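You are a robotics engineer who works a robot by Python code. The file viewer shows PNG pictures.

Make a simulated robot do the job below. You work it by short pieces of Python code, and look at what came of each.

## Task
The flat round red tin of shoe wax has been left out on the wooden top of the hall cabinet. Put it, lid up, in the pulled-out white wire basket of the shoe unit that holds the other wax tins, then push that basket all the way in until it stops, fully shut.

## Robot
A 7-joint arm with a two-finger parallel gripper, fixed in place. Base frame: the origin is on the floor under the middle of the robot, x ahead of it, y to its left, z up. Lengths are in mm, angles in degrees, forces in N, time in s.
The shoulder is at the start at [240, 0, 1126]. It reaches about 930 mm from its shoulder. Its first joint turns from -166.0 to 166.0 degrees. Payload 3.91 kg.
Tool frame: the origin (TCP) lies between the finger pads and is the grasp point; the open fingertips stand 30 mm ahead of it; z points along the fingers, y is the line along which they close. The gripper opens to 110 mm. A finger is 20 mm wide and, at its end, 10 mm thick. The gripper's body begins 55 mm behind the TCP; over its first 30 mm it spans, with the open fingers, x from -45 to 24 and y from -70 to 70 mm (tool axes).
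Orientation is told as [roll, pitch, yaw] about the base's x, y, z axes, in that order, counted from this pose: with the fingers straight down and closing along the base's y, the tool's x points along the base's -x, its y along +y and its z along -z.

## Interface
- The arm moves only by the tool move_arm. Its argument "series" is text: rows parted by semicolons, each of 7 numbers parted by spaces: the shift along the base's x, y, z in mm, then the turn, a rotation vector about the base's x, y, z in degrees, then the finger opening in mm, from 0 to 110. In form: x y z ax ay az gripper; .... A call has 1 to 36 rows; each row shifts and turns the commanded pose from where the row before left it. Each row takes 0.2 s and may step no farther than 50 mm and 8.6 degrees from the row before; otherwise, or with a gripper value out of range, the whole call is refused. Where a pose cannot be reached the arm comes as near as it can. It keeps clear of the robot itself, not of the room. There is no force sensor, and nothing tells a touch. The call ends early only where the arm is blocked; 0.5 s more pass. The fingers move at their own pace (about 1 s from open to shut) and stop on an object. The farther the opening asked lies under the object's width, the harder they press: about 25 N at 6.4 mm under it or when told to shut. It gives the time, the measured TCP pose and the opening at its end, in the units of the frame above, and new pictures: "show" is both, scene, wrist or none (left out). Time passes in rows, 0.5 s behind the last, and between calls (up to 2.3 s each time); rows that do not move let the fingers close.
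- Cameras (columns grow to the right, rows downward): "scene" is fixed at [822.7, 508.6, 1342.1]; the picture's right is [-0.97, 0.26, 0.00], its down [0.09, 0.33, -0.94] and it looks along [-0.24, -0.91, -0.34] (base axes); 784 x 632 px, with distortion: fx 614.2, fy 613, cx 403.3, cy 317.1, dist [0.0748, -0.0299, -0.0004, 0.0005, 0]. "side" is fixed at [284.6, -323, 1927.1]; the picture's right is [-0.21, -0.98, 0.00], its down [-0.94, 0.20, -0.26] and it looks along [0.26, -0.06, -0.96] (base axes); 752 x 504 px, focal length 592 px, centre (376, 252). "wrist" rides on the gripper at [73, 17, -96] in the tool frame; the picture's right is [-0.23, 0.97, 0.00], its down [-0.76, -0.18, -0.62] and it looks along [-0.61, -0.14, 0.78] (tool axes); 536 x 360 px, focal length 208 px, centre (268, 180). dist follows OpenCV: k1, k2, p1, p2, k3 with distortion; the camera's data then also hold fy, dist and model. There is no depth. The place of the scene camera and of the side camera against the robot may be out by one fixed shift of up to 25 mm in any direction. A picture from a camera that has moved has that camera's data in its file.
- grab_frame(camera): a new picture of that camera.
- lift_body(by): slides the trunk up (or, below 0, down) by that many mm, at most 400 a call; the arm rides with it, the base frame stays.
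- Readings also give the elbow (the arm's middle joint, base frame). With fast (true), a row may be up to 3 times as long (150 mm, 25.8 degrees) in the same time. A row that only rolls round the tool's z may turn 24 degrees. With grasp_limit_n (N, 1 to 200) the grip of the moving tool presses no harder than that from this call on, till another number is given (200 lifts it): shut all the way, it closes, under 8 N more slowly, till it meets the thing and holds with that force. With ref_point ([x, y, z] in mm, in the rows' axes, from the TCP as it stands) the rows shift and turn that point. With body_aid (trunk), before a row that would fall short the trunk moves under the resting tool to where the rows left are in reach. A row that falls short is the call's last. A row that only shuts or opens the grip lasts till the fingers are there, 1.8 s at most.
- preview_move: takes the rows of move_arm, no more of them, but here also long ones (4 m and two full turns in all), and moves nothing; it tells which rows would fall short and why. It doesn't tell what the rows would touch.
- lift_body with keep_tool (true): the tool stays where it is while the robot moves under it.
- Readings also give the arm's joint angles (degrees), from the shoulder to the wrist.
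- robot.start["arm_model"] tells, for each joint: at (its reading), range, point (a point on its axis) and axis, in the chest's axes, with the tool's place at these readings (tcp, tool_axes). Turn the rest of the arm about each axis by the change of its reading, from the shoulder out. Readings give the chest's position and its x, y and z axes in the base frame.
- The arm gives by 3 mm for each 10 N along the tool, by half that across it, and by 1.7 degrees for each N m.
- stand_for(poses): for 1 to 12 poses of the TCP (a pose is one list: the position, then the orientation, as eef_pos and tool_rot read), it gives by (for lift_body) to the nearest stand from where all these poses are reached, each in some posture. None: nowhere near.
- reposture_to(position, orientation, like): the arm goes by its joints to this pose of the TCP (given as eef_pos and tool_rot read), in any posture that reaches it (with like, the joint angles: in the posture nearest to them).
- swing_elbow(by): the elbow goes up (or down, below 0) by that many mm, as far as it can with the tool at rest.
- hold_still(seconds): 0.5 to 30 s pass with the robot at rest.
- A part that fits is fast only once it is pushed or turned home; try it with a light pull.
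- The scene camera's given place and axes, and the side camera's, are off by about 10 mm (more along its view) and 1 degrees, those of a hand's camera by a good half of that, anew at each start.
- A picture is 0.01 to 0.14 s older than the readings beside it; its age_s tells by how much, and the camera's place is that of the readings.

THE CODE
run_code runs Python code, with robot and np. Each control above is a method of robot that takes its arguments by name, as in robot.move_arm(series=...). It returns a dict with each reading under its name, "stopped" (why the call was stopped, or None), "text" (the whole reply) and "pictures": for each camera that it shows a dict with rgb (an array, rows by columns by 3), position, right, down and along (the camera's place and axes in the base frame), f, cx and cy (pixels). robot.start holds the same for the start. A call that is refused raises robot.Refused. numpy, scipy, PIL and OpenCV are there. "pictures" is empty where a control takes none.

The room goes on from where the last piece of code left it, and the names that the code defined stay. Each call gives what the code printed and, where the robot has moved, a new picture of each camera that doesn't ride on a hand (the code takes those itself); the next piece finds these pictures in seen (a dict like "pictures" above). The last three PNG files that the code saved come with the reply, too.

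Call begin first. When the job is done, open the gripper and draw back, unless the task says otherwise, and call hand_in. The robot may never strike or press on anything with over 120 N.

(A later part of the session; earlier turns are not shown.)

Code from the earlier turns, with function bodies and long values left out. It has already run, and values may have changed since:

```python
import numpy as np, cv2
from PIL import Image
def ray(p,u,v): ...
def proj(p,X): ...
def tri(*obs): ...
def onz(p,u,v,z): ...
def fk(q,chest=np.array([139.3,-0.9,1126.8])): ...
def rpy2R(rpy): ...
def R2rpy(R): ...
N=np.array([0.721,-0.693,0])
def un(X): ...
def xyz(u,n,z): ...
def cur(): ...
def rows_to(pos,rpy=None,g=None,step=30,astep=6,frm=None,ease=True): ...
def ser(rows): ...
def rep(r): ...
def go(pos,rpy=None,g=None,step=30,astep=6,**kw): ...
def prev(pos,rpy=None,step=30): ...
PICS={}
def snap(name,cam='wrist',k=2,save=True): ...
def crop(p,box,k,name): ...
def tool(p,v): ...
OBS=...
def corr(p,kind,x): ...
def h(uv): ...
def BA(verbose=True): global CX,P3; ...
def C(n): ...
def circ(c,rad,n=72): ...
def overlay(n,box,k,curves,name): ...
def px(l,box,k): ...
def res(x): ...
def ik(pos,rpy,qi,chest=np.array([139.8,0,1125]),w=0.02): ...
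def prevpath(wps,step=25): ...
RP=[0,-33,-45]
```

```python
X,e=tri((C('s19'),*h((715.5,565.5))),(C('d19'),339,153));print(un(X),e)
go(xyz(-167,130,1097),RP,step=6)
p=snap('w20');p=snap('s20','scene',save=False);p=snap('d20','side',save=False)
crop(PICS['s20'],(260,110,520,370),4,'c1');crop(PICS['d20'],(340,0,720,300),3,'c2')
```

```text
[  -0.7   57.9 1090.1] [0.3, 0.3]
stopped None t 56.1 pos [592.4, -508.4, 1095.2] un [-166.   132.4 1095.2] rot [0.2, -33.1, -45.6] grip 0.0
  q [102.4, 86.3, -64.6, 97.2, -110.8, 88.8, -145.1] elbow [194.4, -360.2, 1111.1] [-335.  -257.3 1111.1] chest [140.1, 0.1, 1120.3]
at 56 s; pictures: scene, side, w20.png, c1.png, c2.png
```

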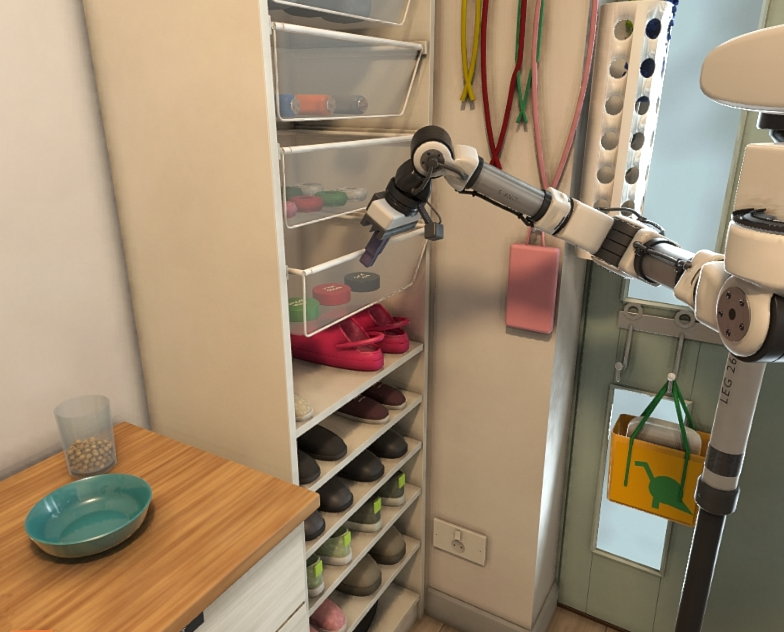

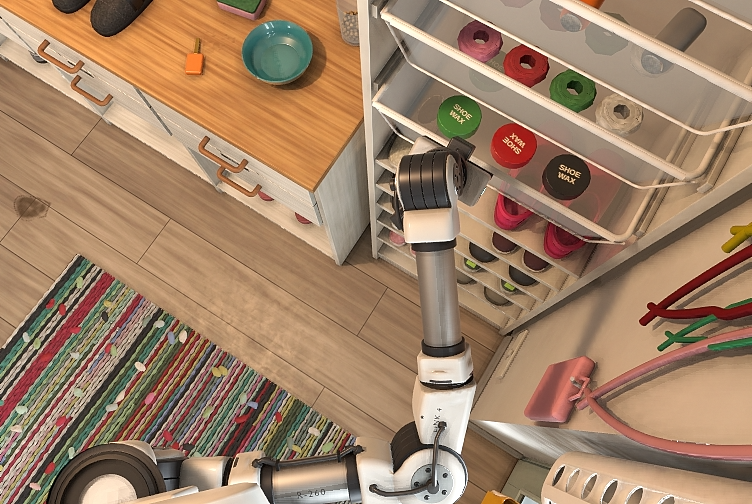

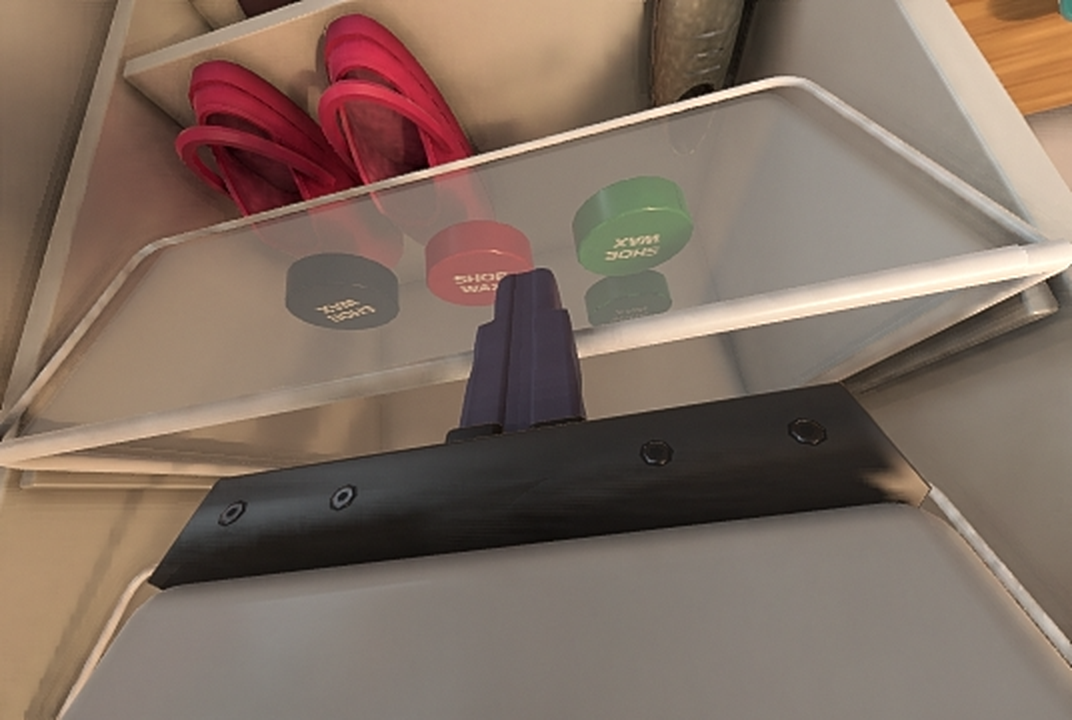

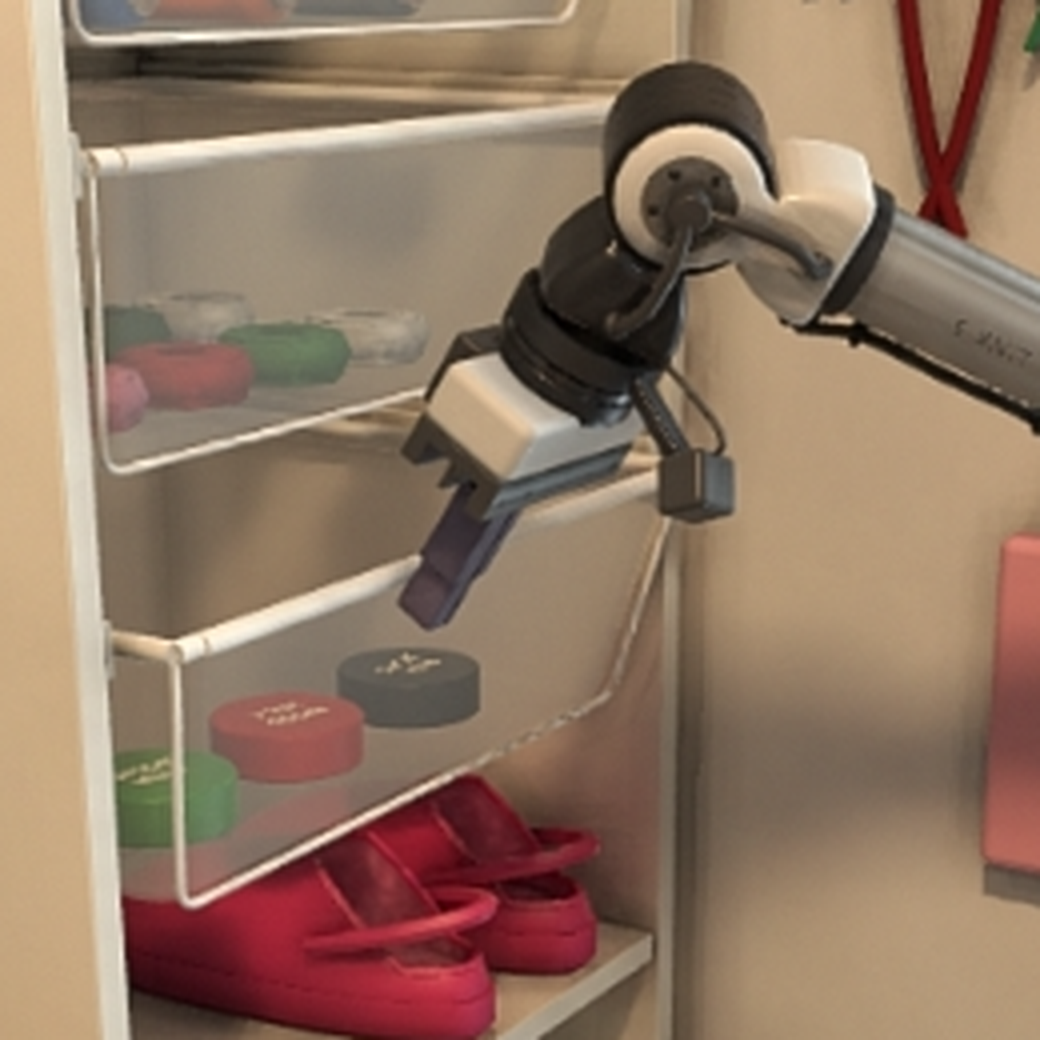

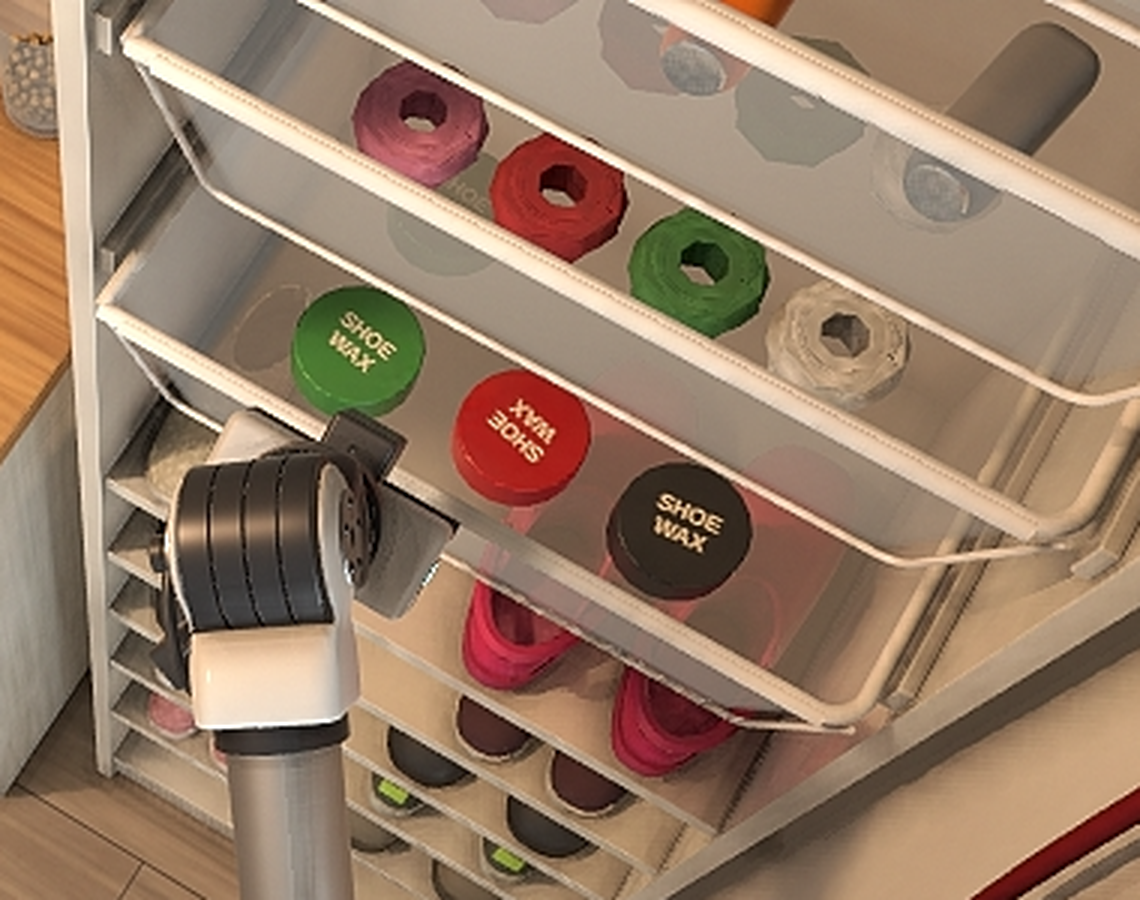

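```python
print(un(tri((C('s20'),260+177/4-.5,110+652/4-.5),(C('d20'),340+102/3-.5,312/3-.5))[0]))
print(un(tri((C('s20'),260+92/4-.5,110+160/4-.5),(C('d20'),340+127/3-.5,40/3-.5))[0]))
def stepn(d,name,n=3):
    v=N*d/n
    r=robot.move_arm(series=ser([[*v,0,0,0,0]]*n));rep(r)
    snap('s'+name,'scene',save=False);snap('d'+name,'side',save=False);snap('w'+name,save=False)
def strip(names,box,k,out):
    ims=[]
    for n in names:
        im=Image.fromarray(PICS[n]['rgb']).crop(box);ims.append(np.array(im.resize((im.width*k,im.height*k),Image.LANCZOS)))
    Image.fromarray(np.hstack(ims)).save(out+'.png')
stepn(16,'21',4)
stepn(4,'22')
strip(['s20','s21','s22'],(270,135,330,345),5,'c1')
strip(['d20','d21','d22'],(355,0,425,130),6,'c2')
```

```text
[  -2.2  156.6 1091.1]
[  -0.9  183.2 1274.2]
stopped None t 57.4 pos [604.4, -519.9, 1095.0] un [-166.  149. 1095.] rot [0.2, -33.2, -45.5] grip 0.0
  q [100.5, 86.9, -65.0, 93.7, -111.1, 87.8, -146.4] elbow [201.7, -362.0, 1116.1] [-331.2 -250.8 1116.1] chest [140.1, 0.1, 1120.3]
stopped None t 58.3 pos [607.3, -521.3, 1095.6] un [-165.   152.1 1095.6] rot [0.2, -33.2, -45.6] grip 0.0
  q [100.0, 87.1, -65.1, 92.8, -111.1, 87.6, -146.7] elbow [209.5, -357.1, 1115.6] [-322.3 -248.6 1115.6] chest [140.2, -0.1, 1120.3]
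at 58 s; pictures: scene, side, c1.png, c2.png
```

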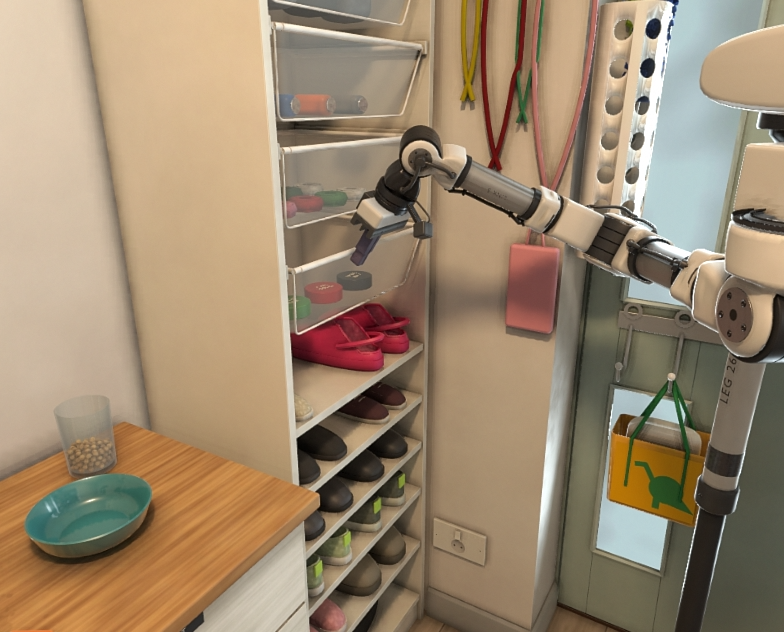

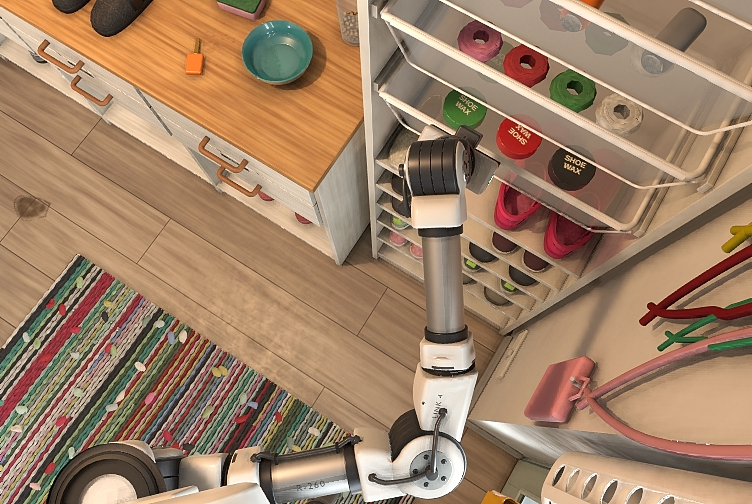

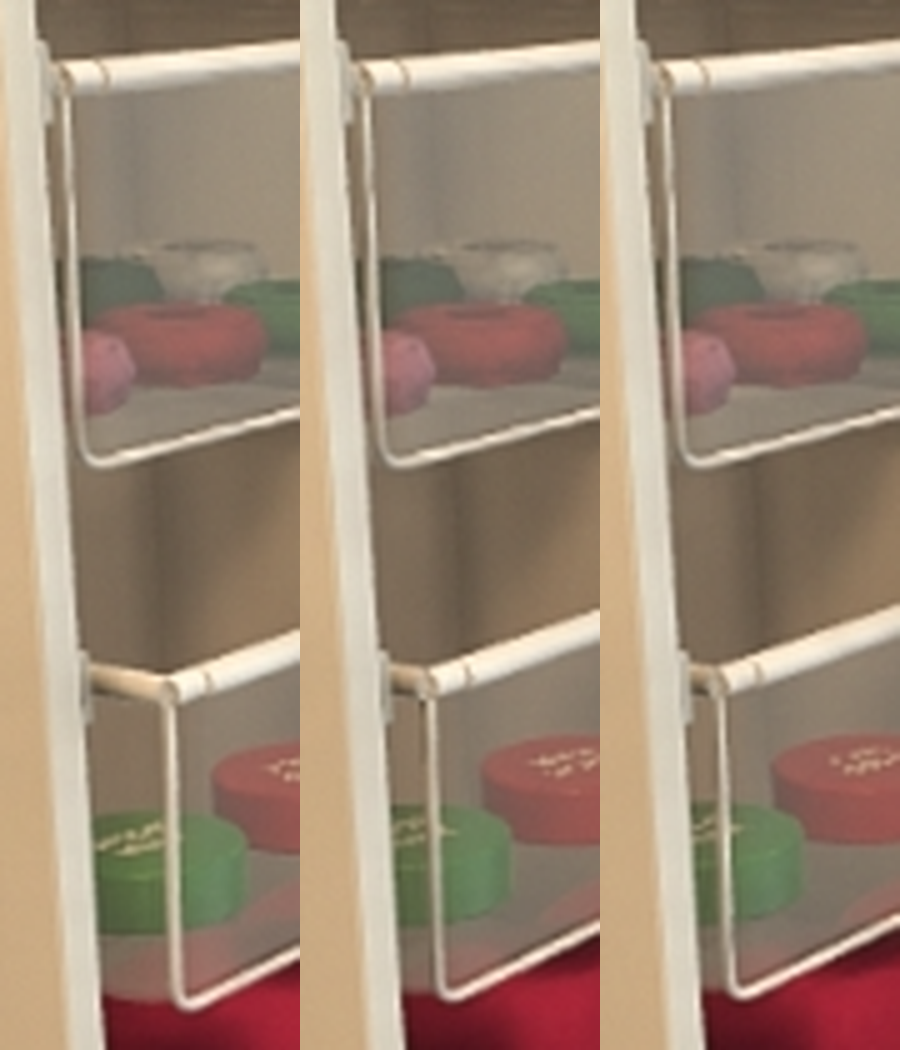

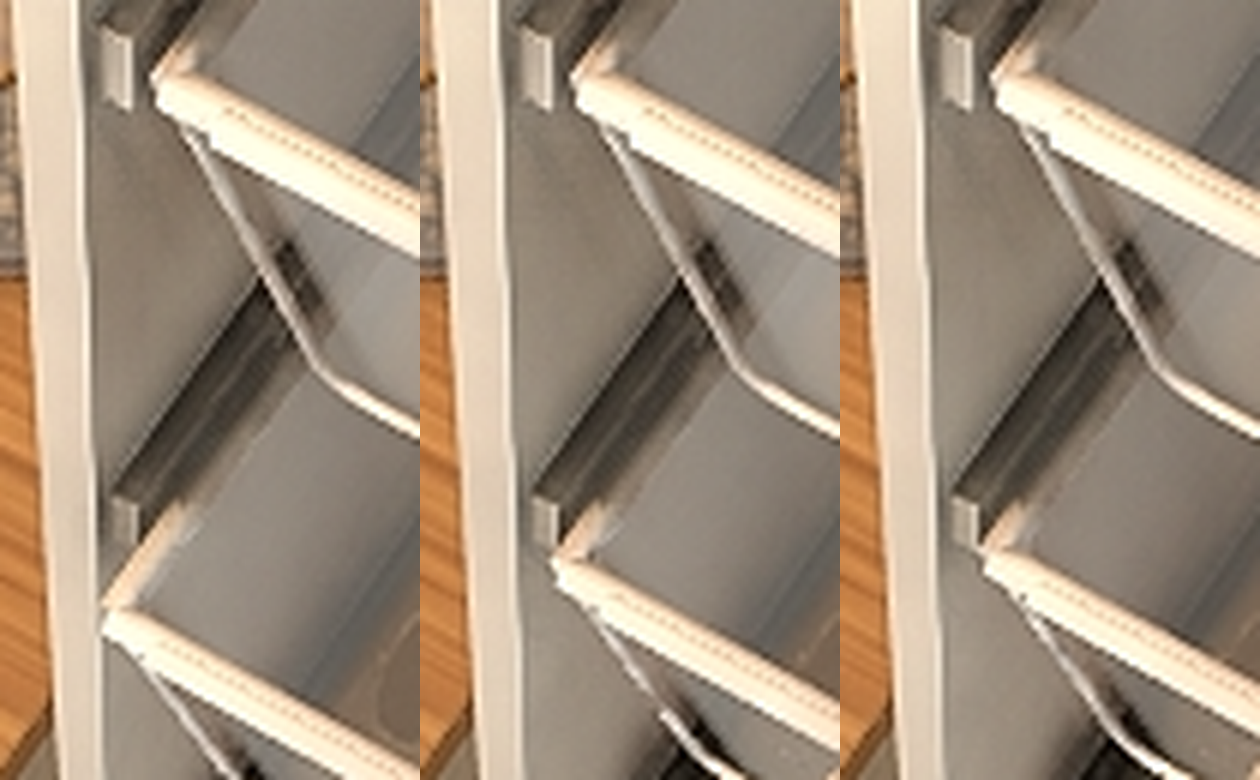

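```python
stepn(4,'23');stepn(4,'24');stepn(3,'25')
strip(['s22','s23','s24','s25'],(275,255,315,345),8,'c1')
strip(['d22','d23','d24','d25'],(365,0,415,120),6,'c2')
```

```text
stopped None t 59.2 pos [608.5, -523.5, 1094.5] un [-165.7  154.4 1094.5] rot [0.2, -33.2, -45.7] grip 0.0
  q [99.6, 87.2, -65.2, 92.0, -111.2, 87.3, -146.9] elbow [209.0, -361.7, 1116.8] [-325.9 -245.7 1116.8] chest [140.1, -0.0, 1120.3]
stopped None t 60.1 pos [611.4, -527.7, 1095.8] un [-166.8  159.4 1095.8] rot [0.2, -33.0, -45.6] grip 0.0
  q [99.1, 87.3, -65.3, 91.1, -111.2, 87.1, -147.3] elbow [214.0, -361.4, 1116.5] [-322.2 -242.3 1116.5] chest [140.0, 0.1, 1120.3]
stopped None t 61.1 pos [611.8, -527.9, 1095.4] un [-166.6  159.9 1095.4] rot [0.1, -32.7, -45.6] grip 0.0
  q [98.6, 86.2, -64.7, 90.9, -112.2, 88.0, -147.8] elbow [216.5, -364.2, 1114.4] [-322.5 -238.6 1114.4] chest [139.1, -0.3, 1124.2]
at 61 s; pictures: scene, side, c1.png, c2.png
```

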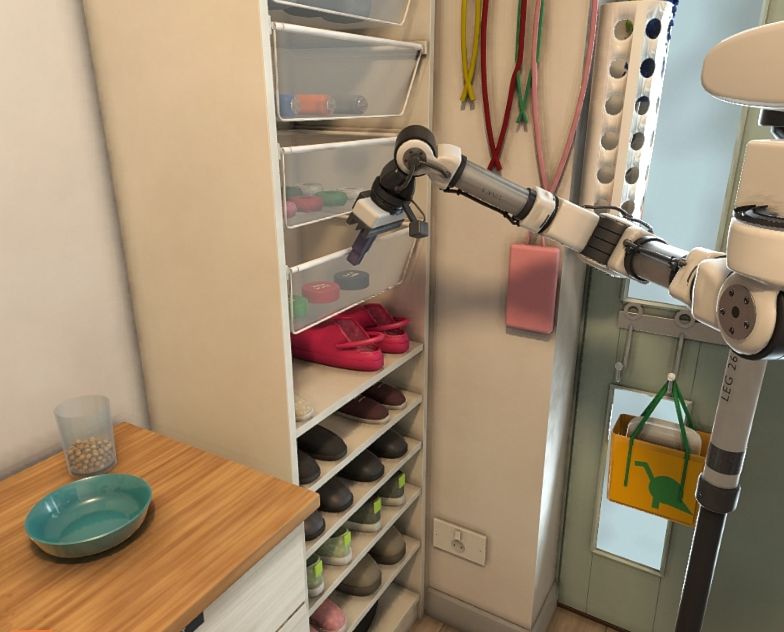

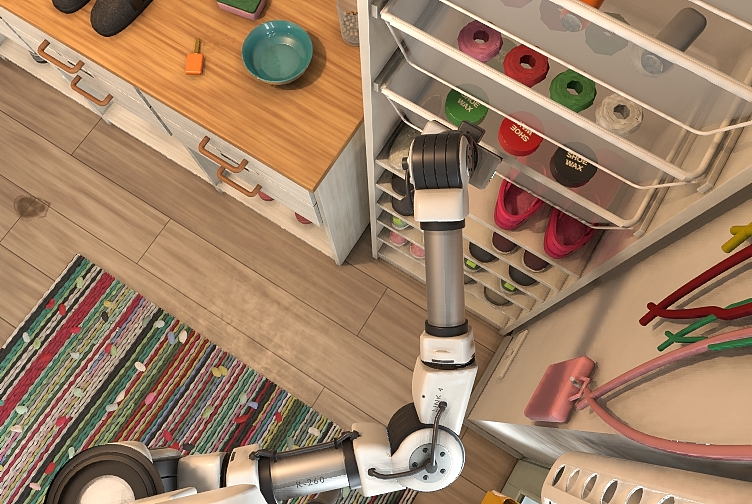

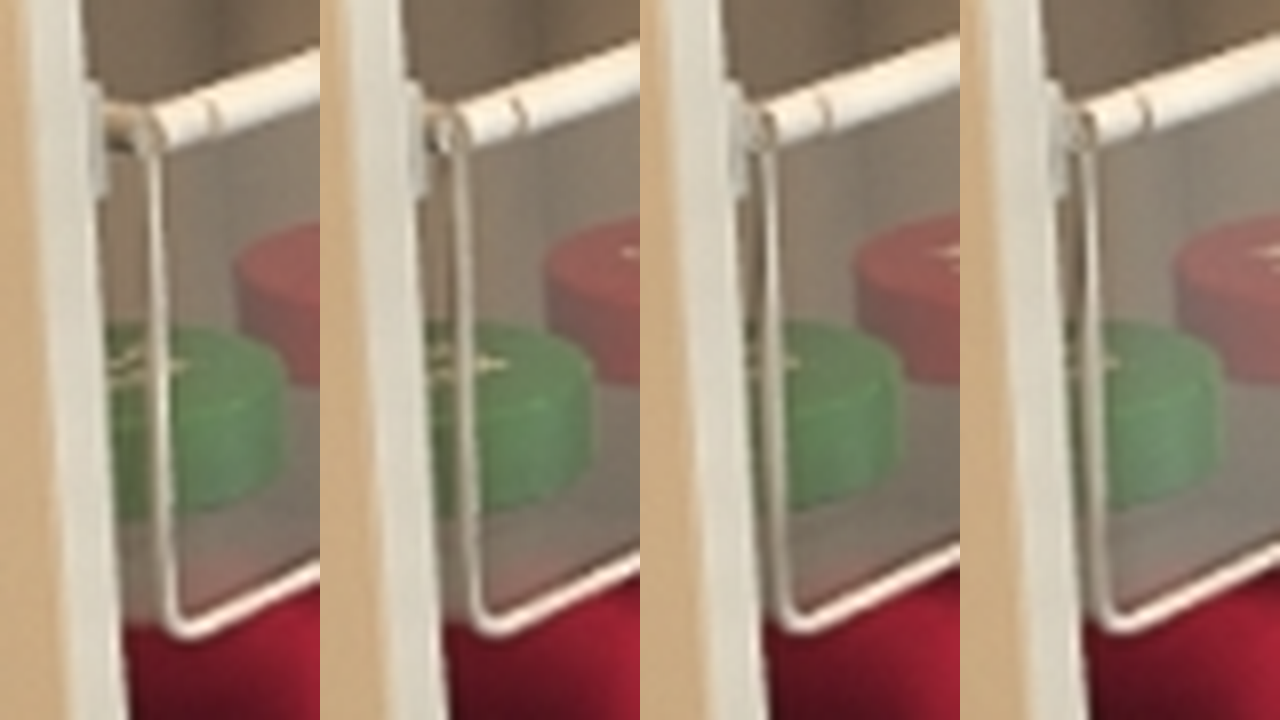

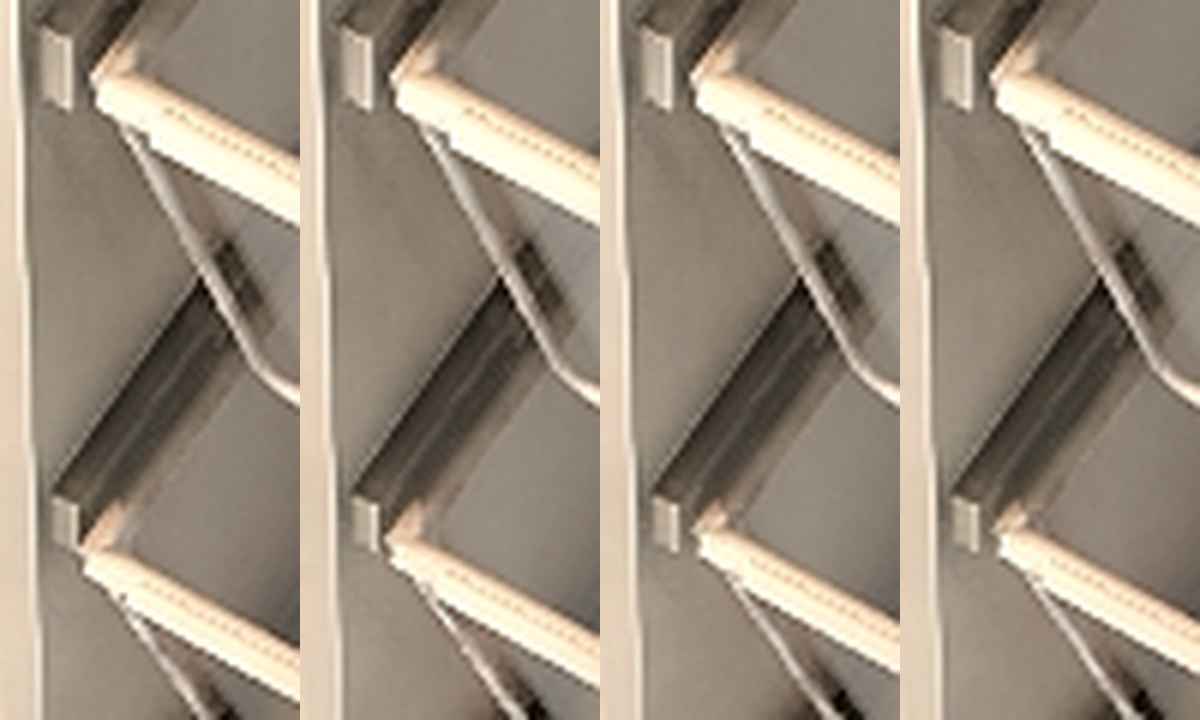

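```python
stepn(2,'26',2)
go(xyz(-166,140,1096),RP,step=6)
go(xyz(-150,20,1110),RP,step=20)
snap('s27','scene',save=False);snap('d27','side',save=False);snap('w27')
strip(['s24','s25','s26','s27'],(275,255,315,345),8,'c1')
crop(PICS['d27'],(340,0,720,300),3,'c2')
```

```text
stopped None t 61.6 pos [611.8, -527.9, 1095.4] un [-166.6  159.9 1095.4] rot [0.1, -32.7, -45.5] grip 0.0
  q [98.5, 86.3, -64.8, 90.7, -112.2, 88.0, -147.9] elbow [216.5, -364.2, 1114.4] [-322.5 -238.6 1114.4] chest [138.8, 0.1, 1123.9]
stopped None t 62.9 pos [603.3, -516.0, 1096.2] un [-163.9  145.5 1096.2] rot [-0.4, -33.3, -44.6] grip 0.0
  q [100.5, 85.8, -64.6, 94.7, -112.2, 88.3, -146.8] elbow [205.3, -361.9, 1111.7] [-328.6 -248.3 1111.7] chest [140.0, 0.7, 1123.4]
stopped None t 64.9 pos [520.1, -419.2, 1111.3] un [-151.8   18.4 1111.3] rot [0.1, -33.3, -44.9] grip 0.0
  q [112.9, 83.6, -59.9, 119.1, -106.1, 96.5, -136.3] elbow [126.7, -342.5, 1099.4] [-369.1 -318.4 1099.4] chest [139.7, 0.5, 1122.0]
at 65 s; pictures: scene, side, w27.png, c1.png, c2.png
```

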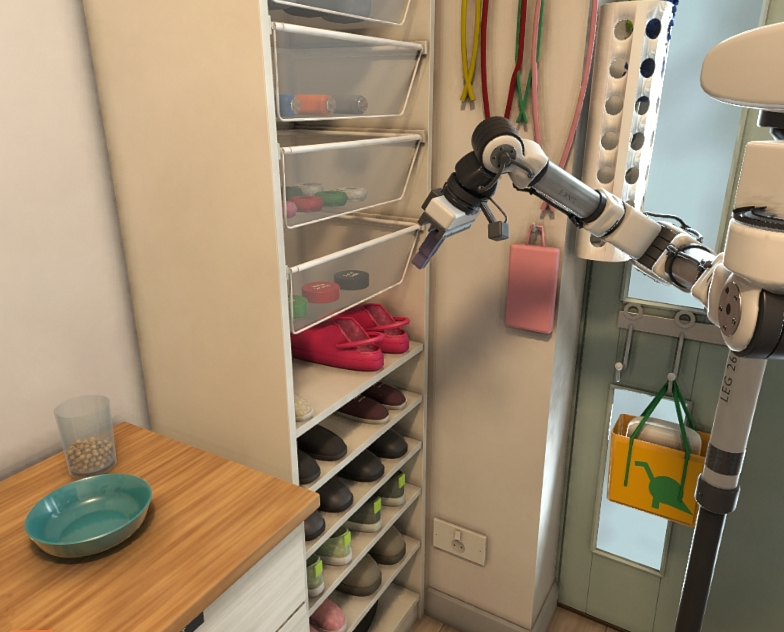

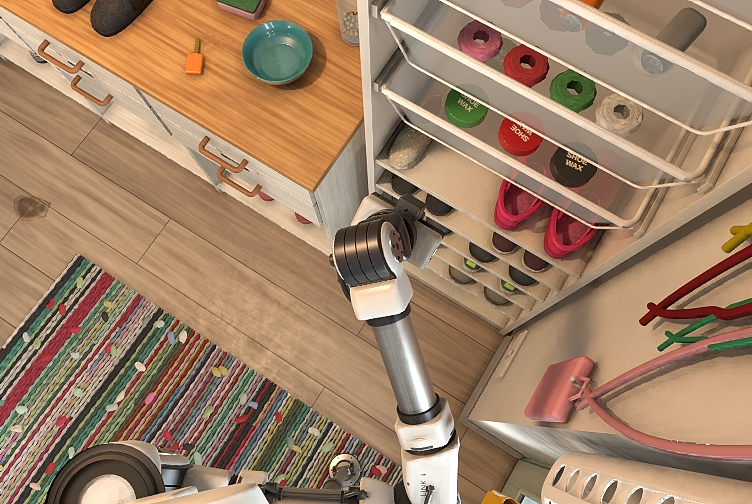

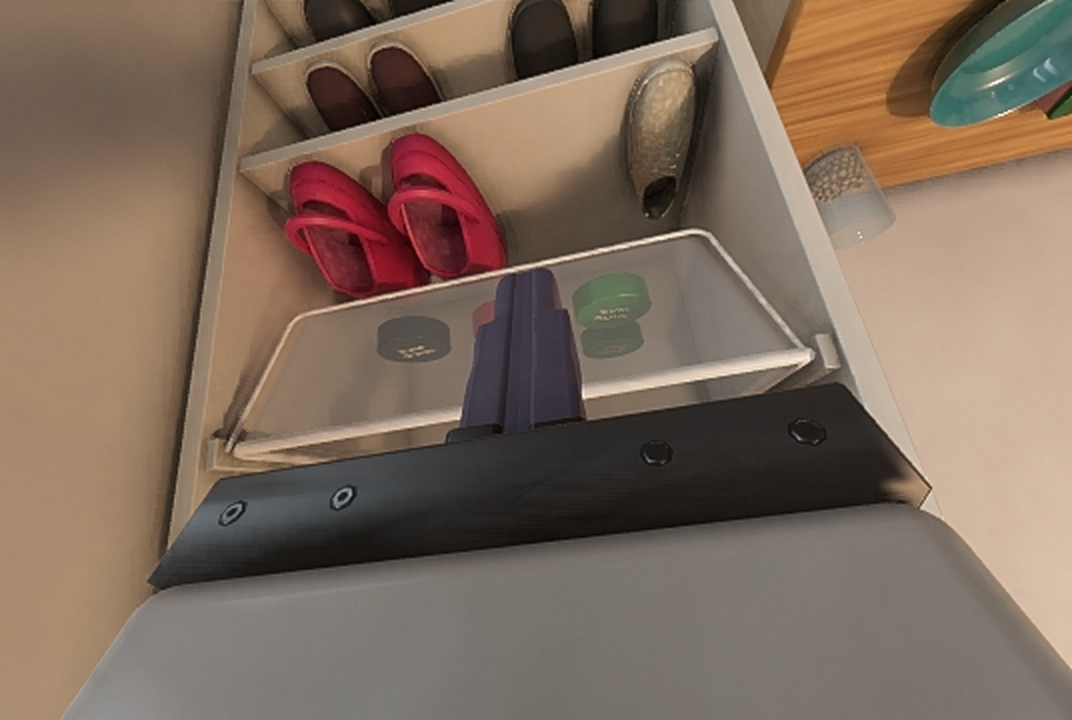

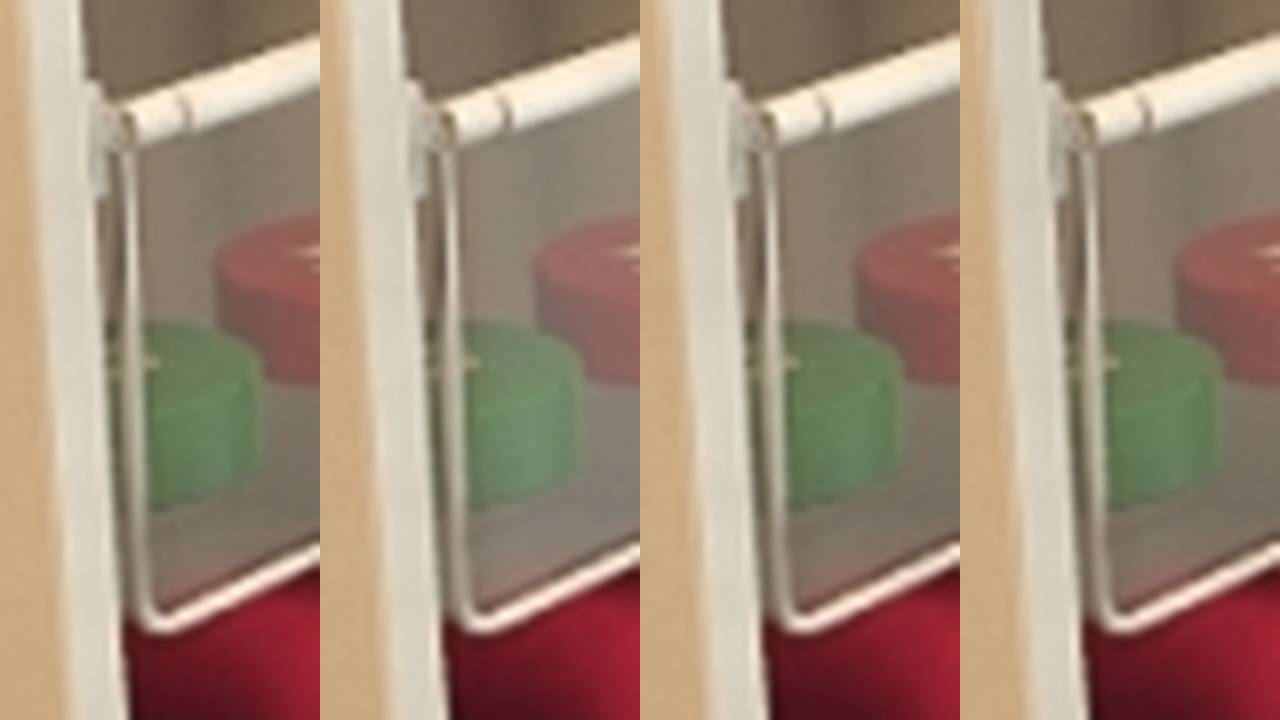

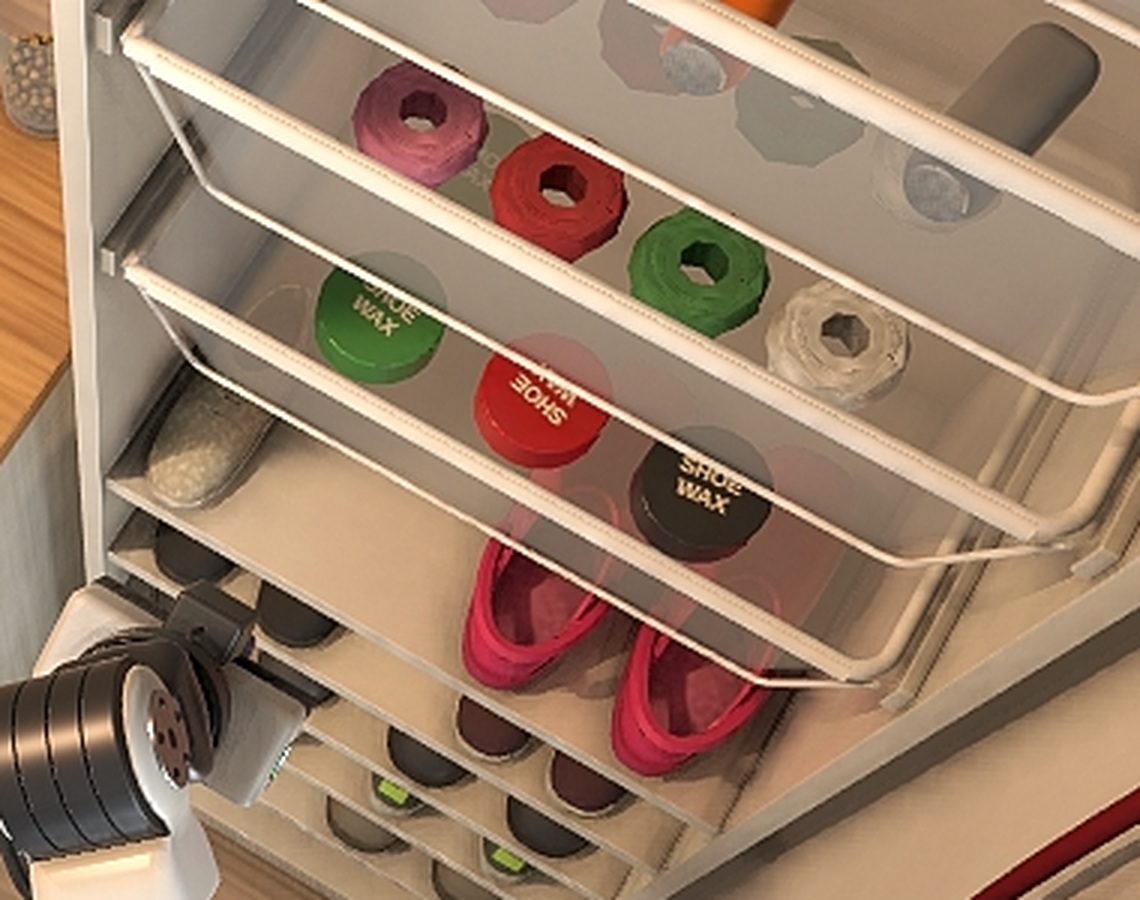

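```python
tgt=xyz(-20,-50,1170);rp=[0,-12,-45]
t=robot.preview_move(series=ser(rows_to(tgt,rp,110,20)))['text'];print(t)
if 'every row' in t: go(tgt,rp,g=110,step=20)
rep(robot.hold_still(seconds=2))
snap('s28','scene',save=False);snap('d28','side',save=False)
print('rimL',un(tri((C('s28'),275+120/8-.5,255+130/8-.5),(C('d28'),340+127/3-.5,268/3-.5))[0]))
for a,b,o in [('s0','s28','c1'),('d0','d28','c2')]:
    A=PICS[a]['rgb'].astype(float);B=PICS[b]['rgb'].astype(float)
    Image.fromarray(np.hstack([B,np.clip(np.abs(A-B)*3,0,255)]).astype(np.uint8)).save(o+'.png')
```

```text
every row is in reach
stopped None t 67.1 pos [563.5, -277.3, 1168.7] un [ -19.4  -48.6 1168.7] rot [-0.1, -12.1, -45.3] grip 109.7
  q [100.3, 106.3, -60.9, 113.0, -73.8, 103.6, -116.3] elbow [208.8, -342.7, 1238.7] [-312.4 -259.  1238.7] chest [139.2, 0.0, 1121.7]
stopped None t 69.1 pos [563.4, -277.4, 1168.6] un [ -19.5  -48.6 1168.6] rot [0.0, -12.1, -45.3] grip 109.7
  q [100.3, 106.2, -60.9, 113.0, -73.8, 103.6, -116.3] elbow [209.1, -342.1, 1236.9] [-311.7 -259.2 1236.9] chest [139.2, 0.0, 1121.7]
rimL [  -0.7  184.2 1090.9]
at 69 s; pictures: scene, side, c1.png, c2.png
```

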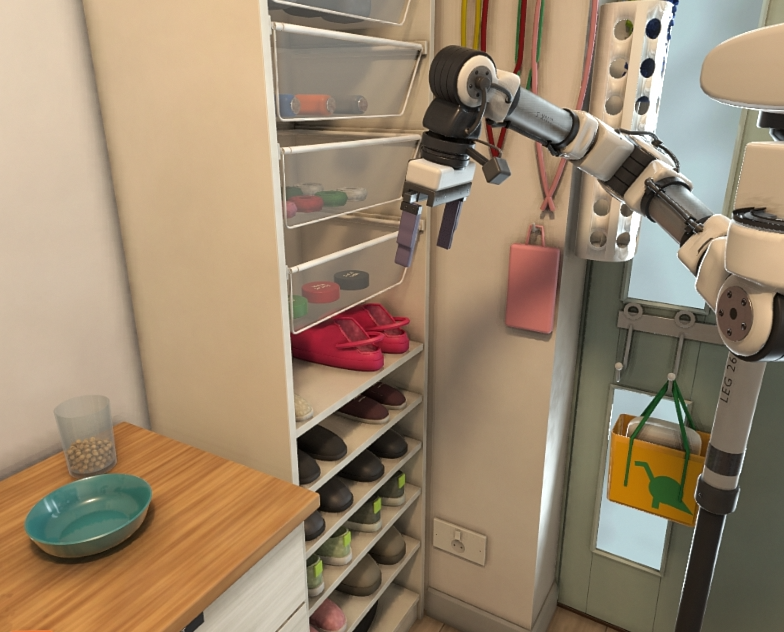

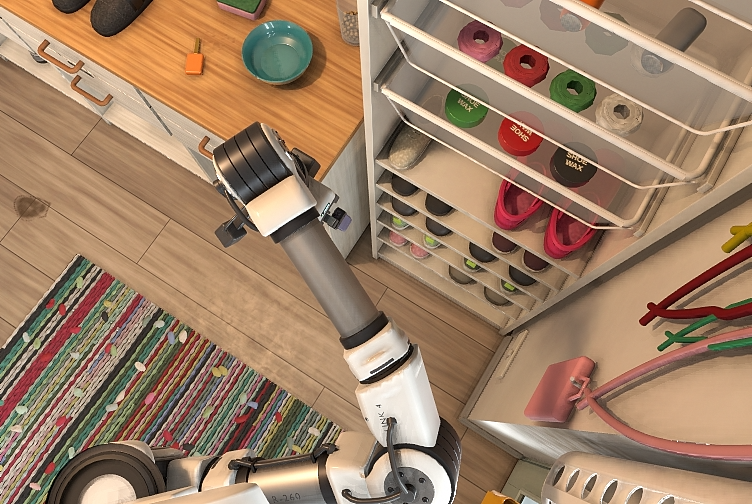

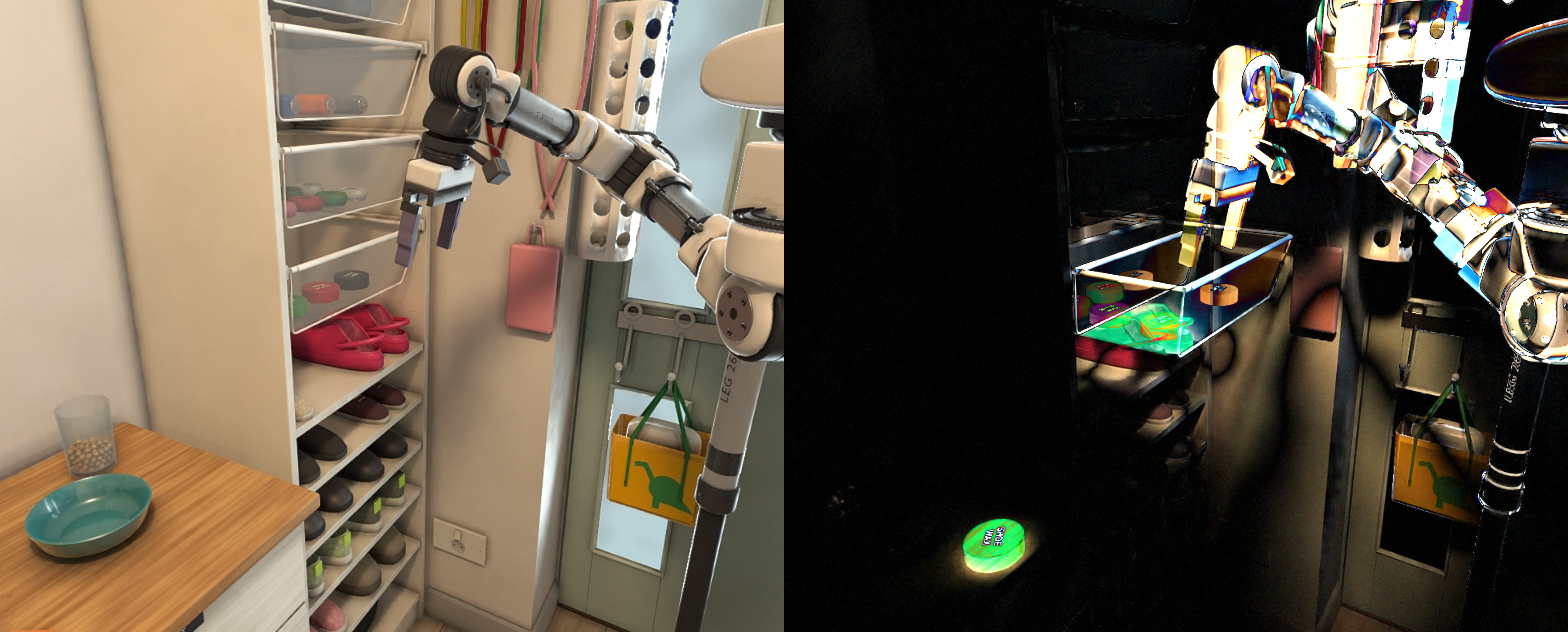

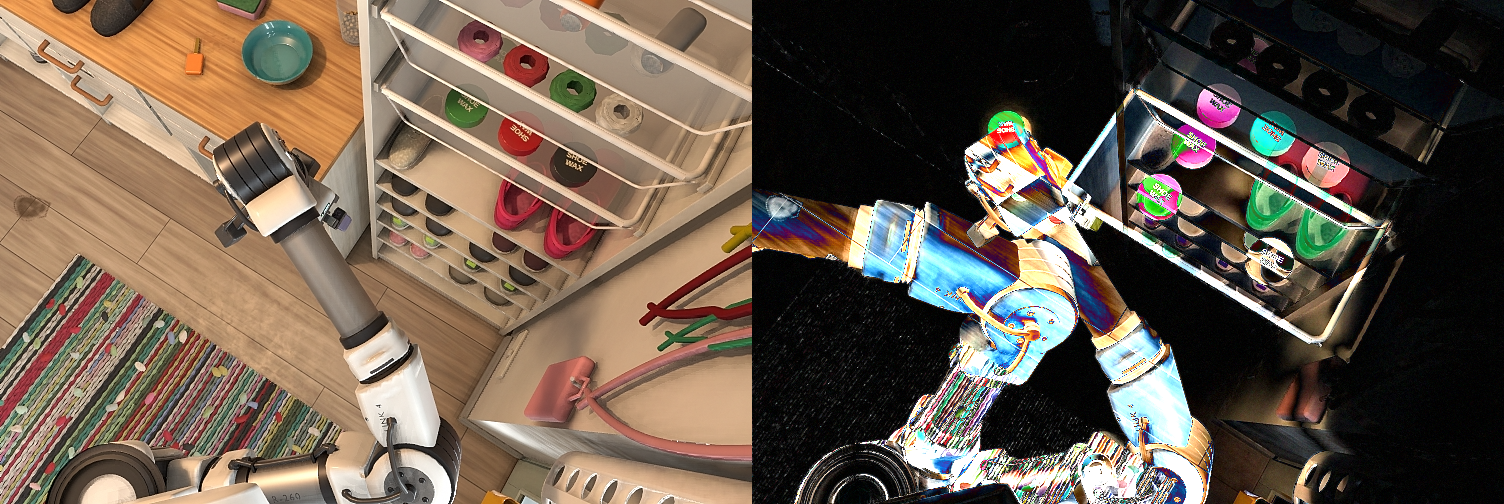

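Request:
hand_in()

```text
Handed in.
```

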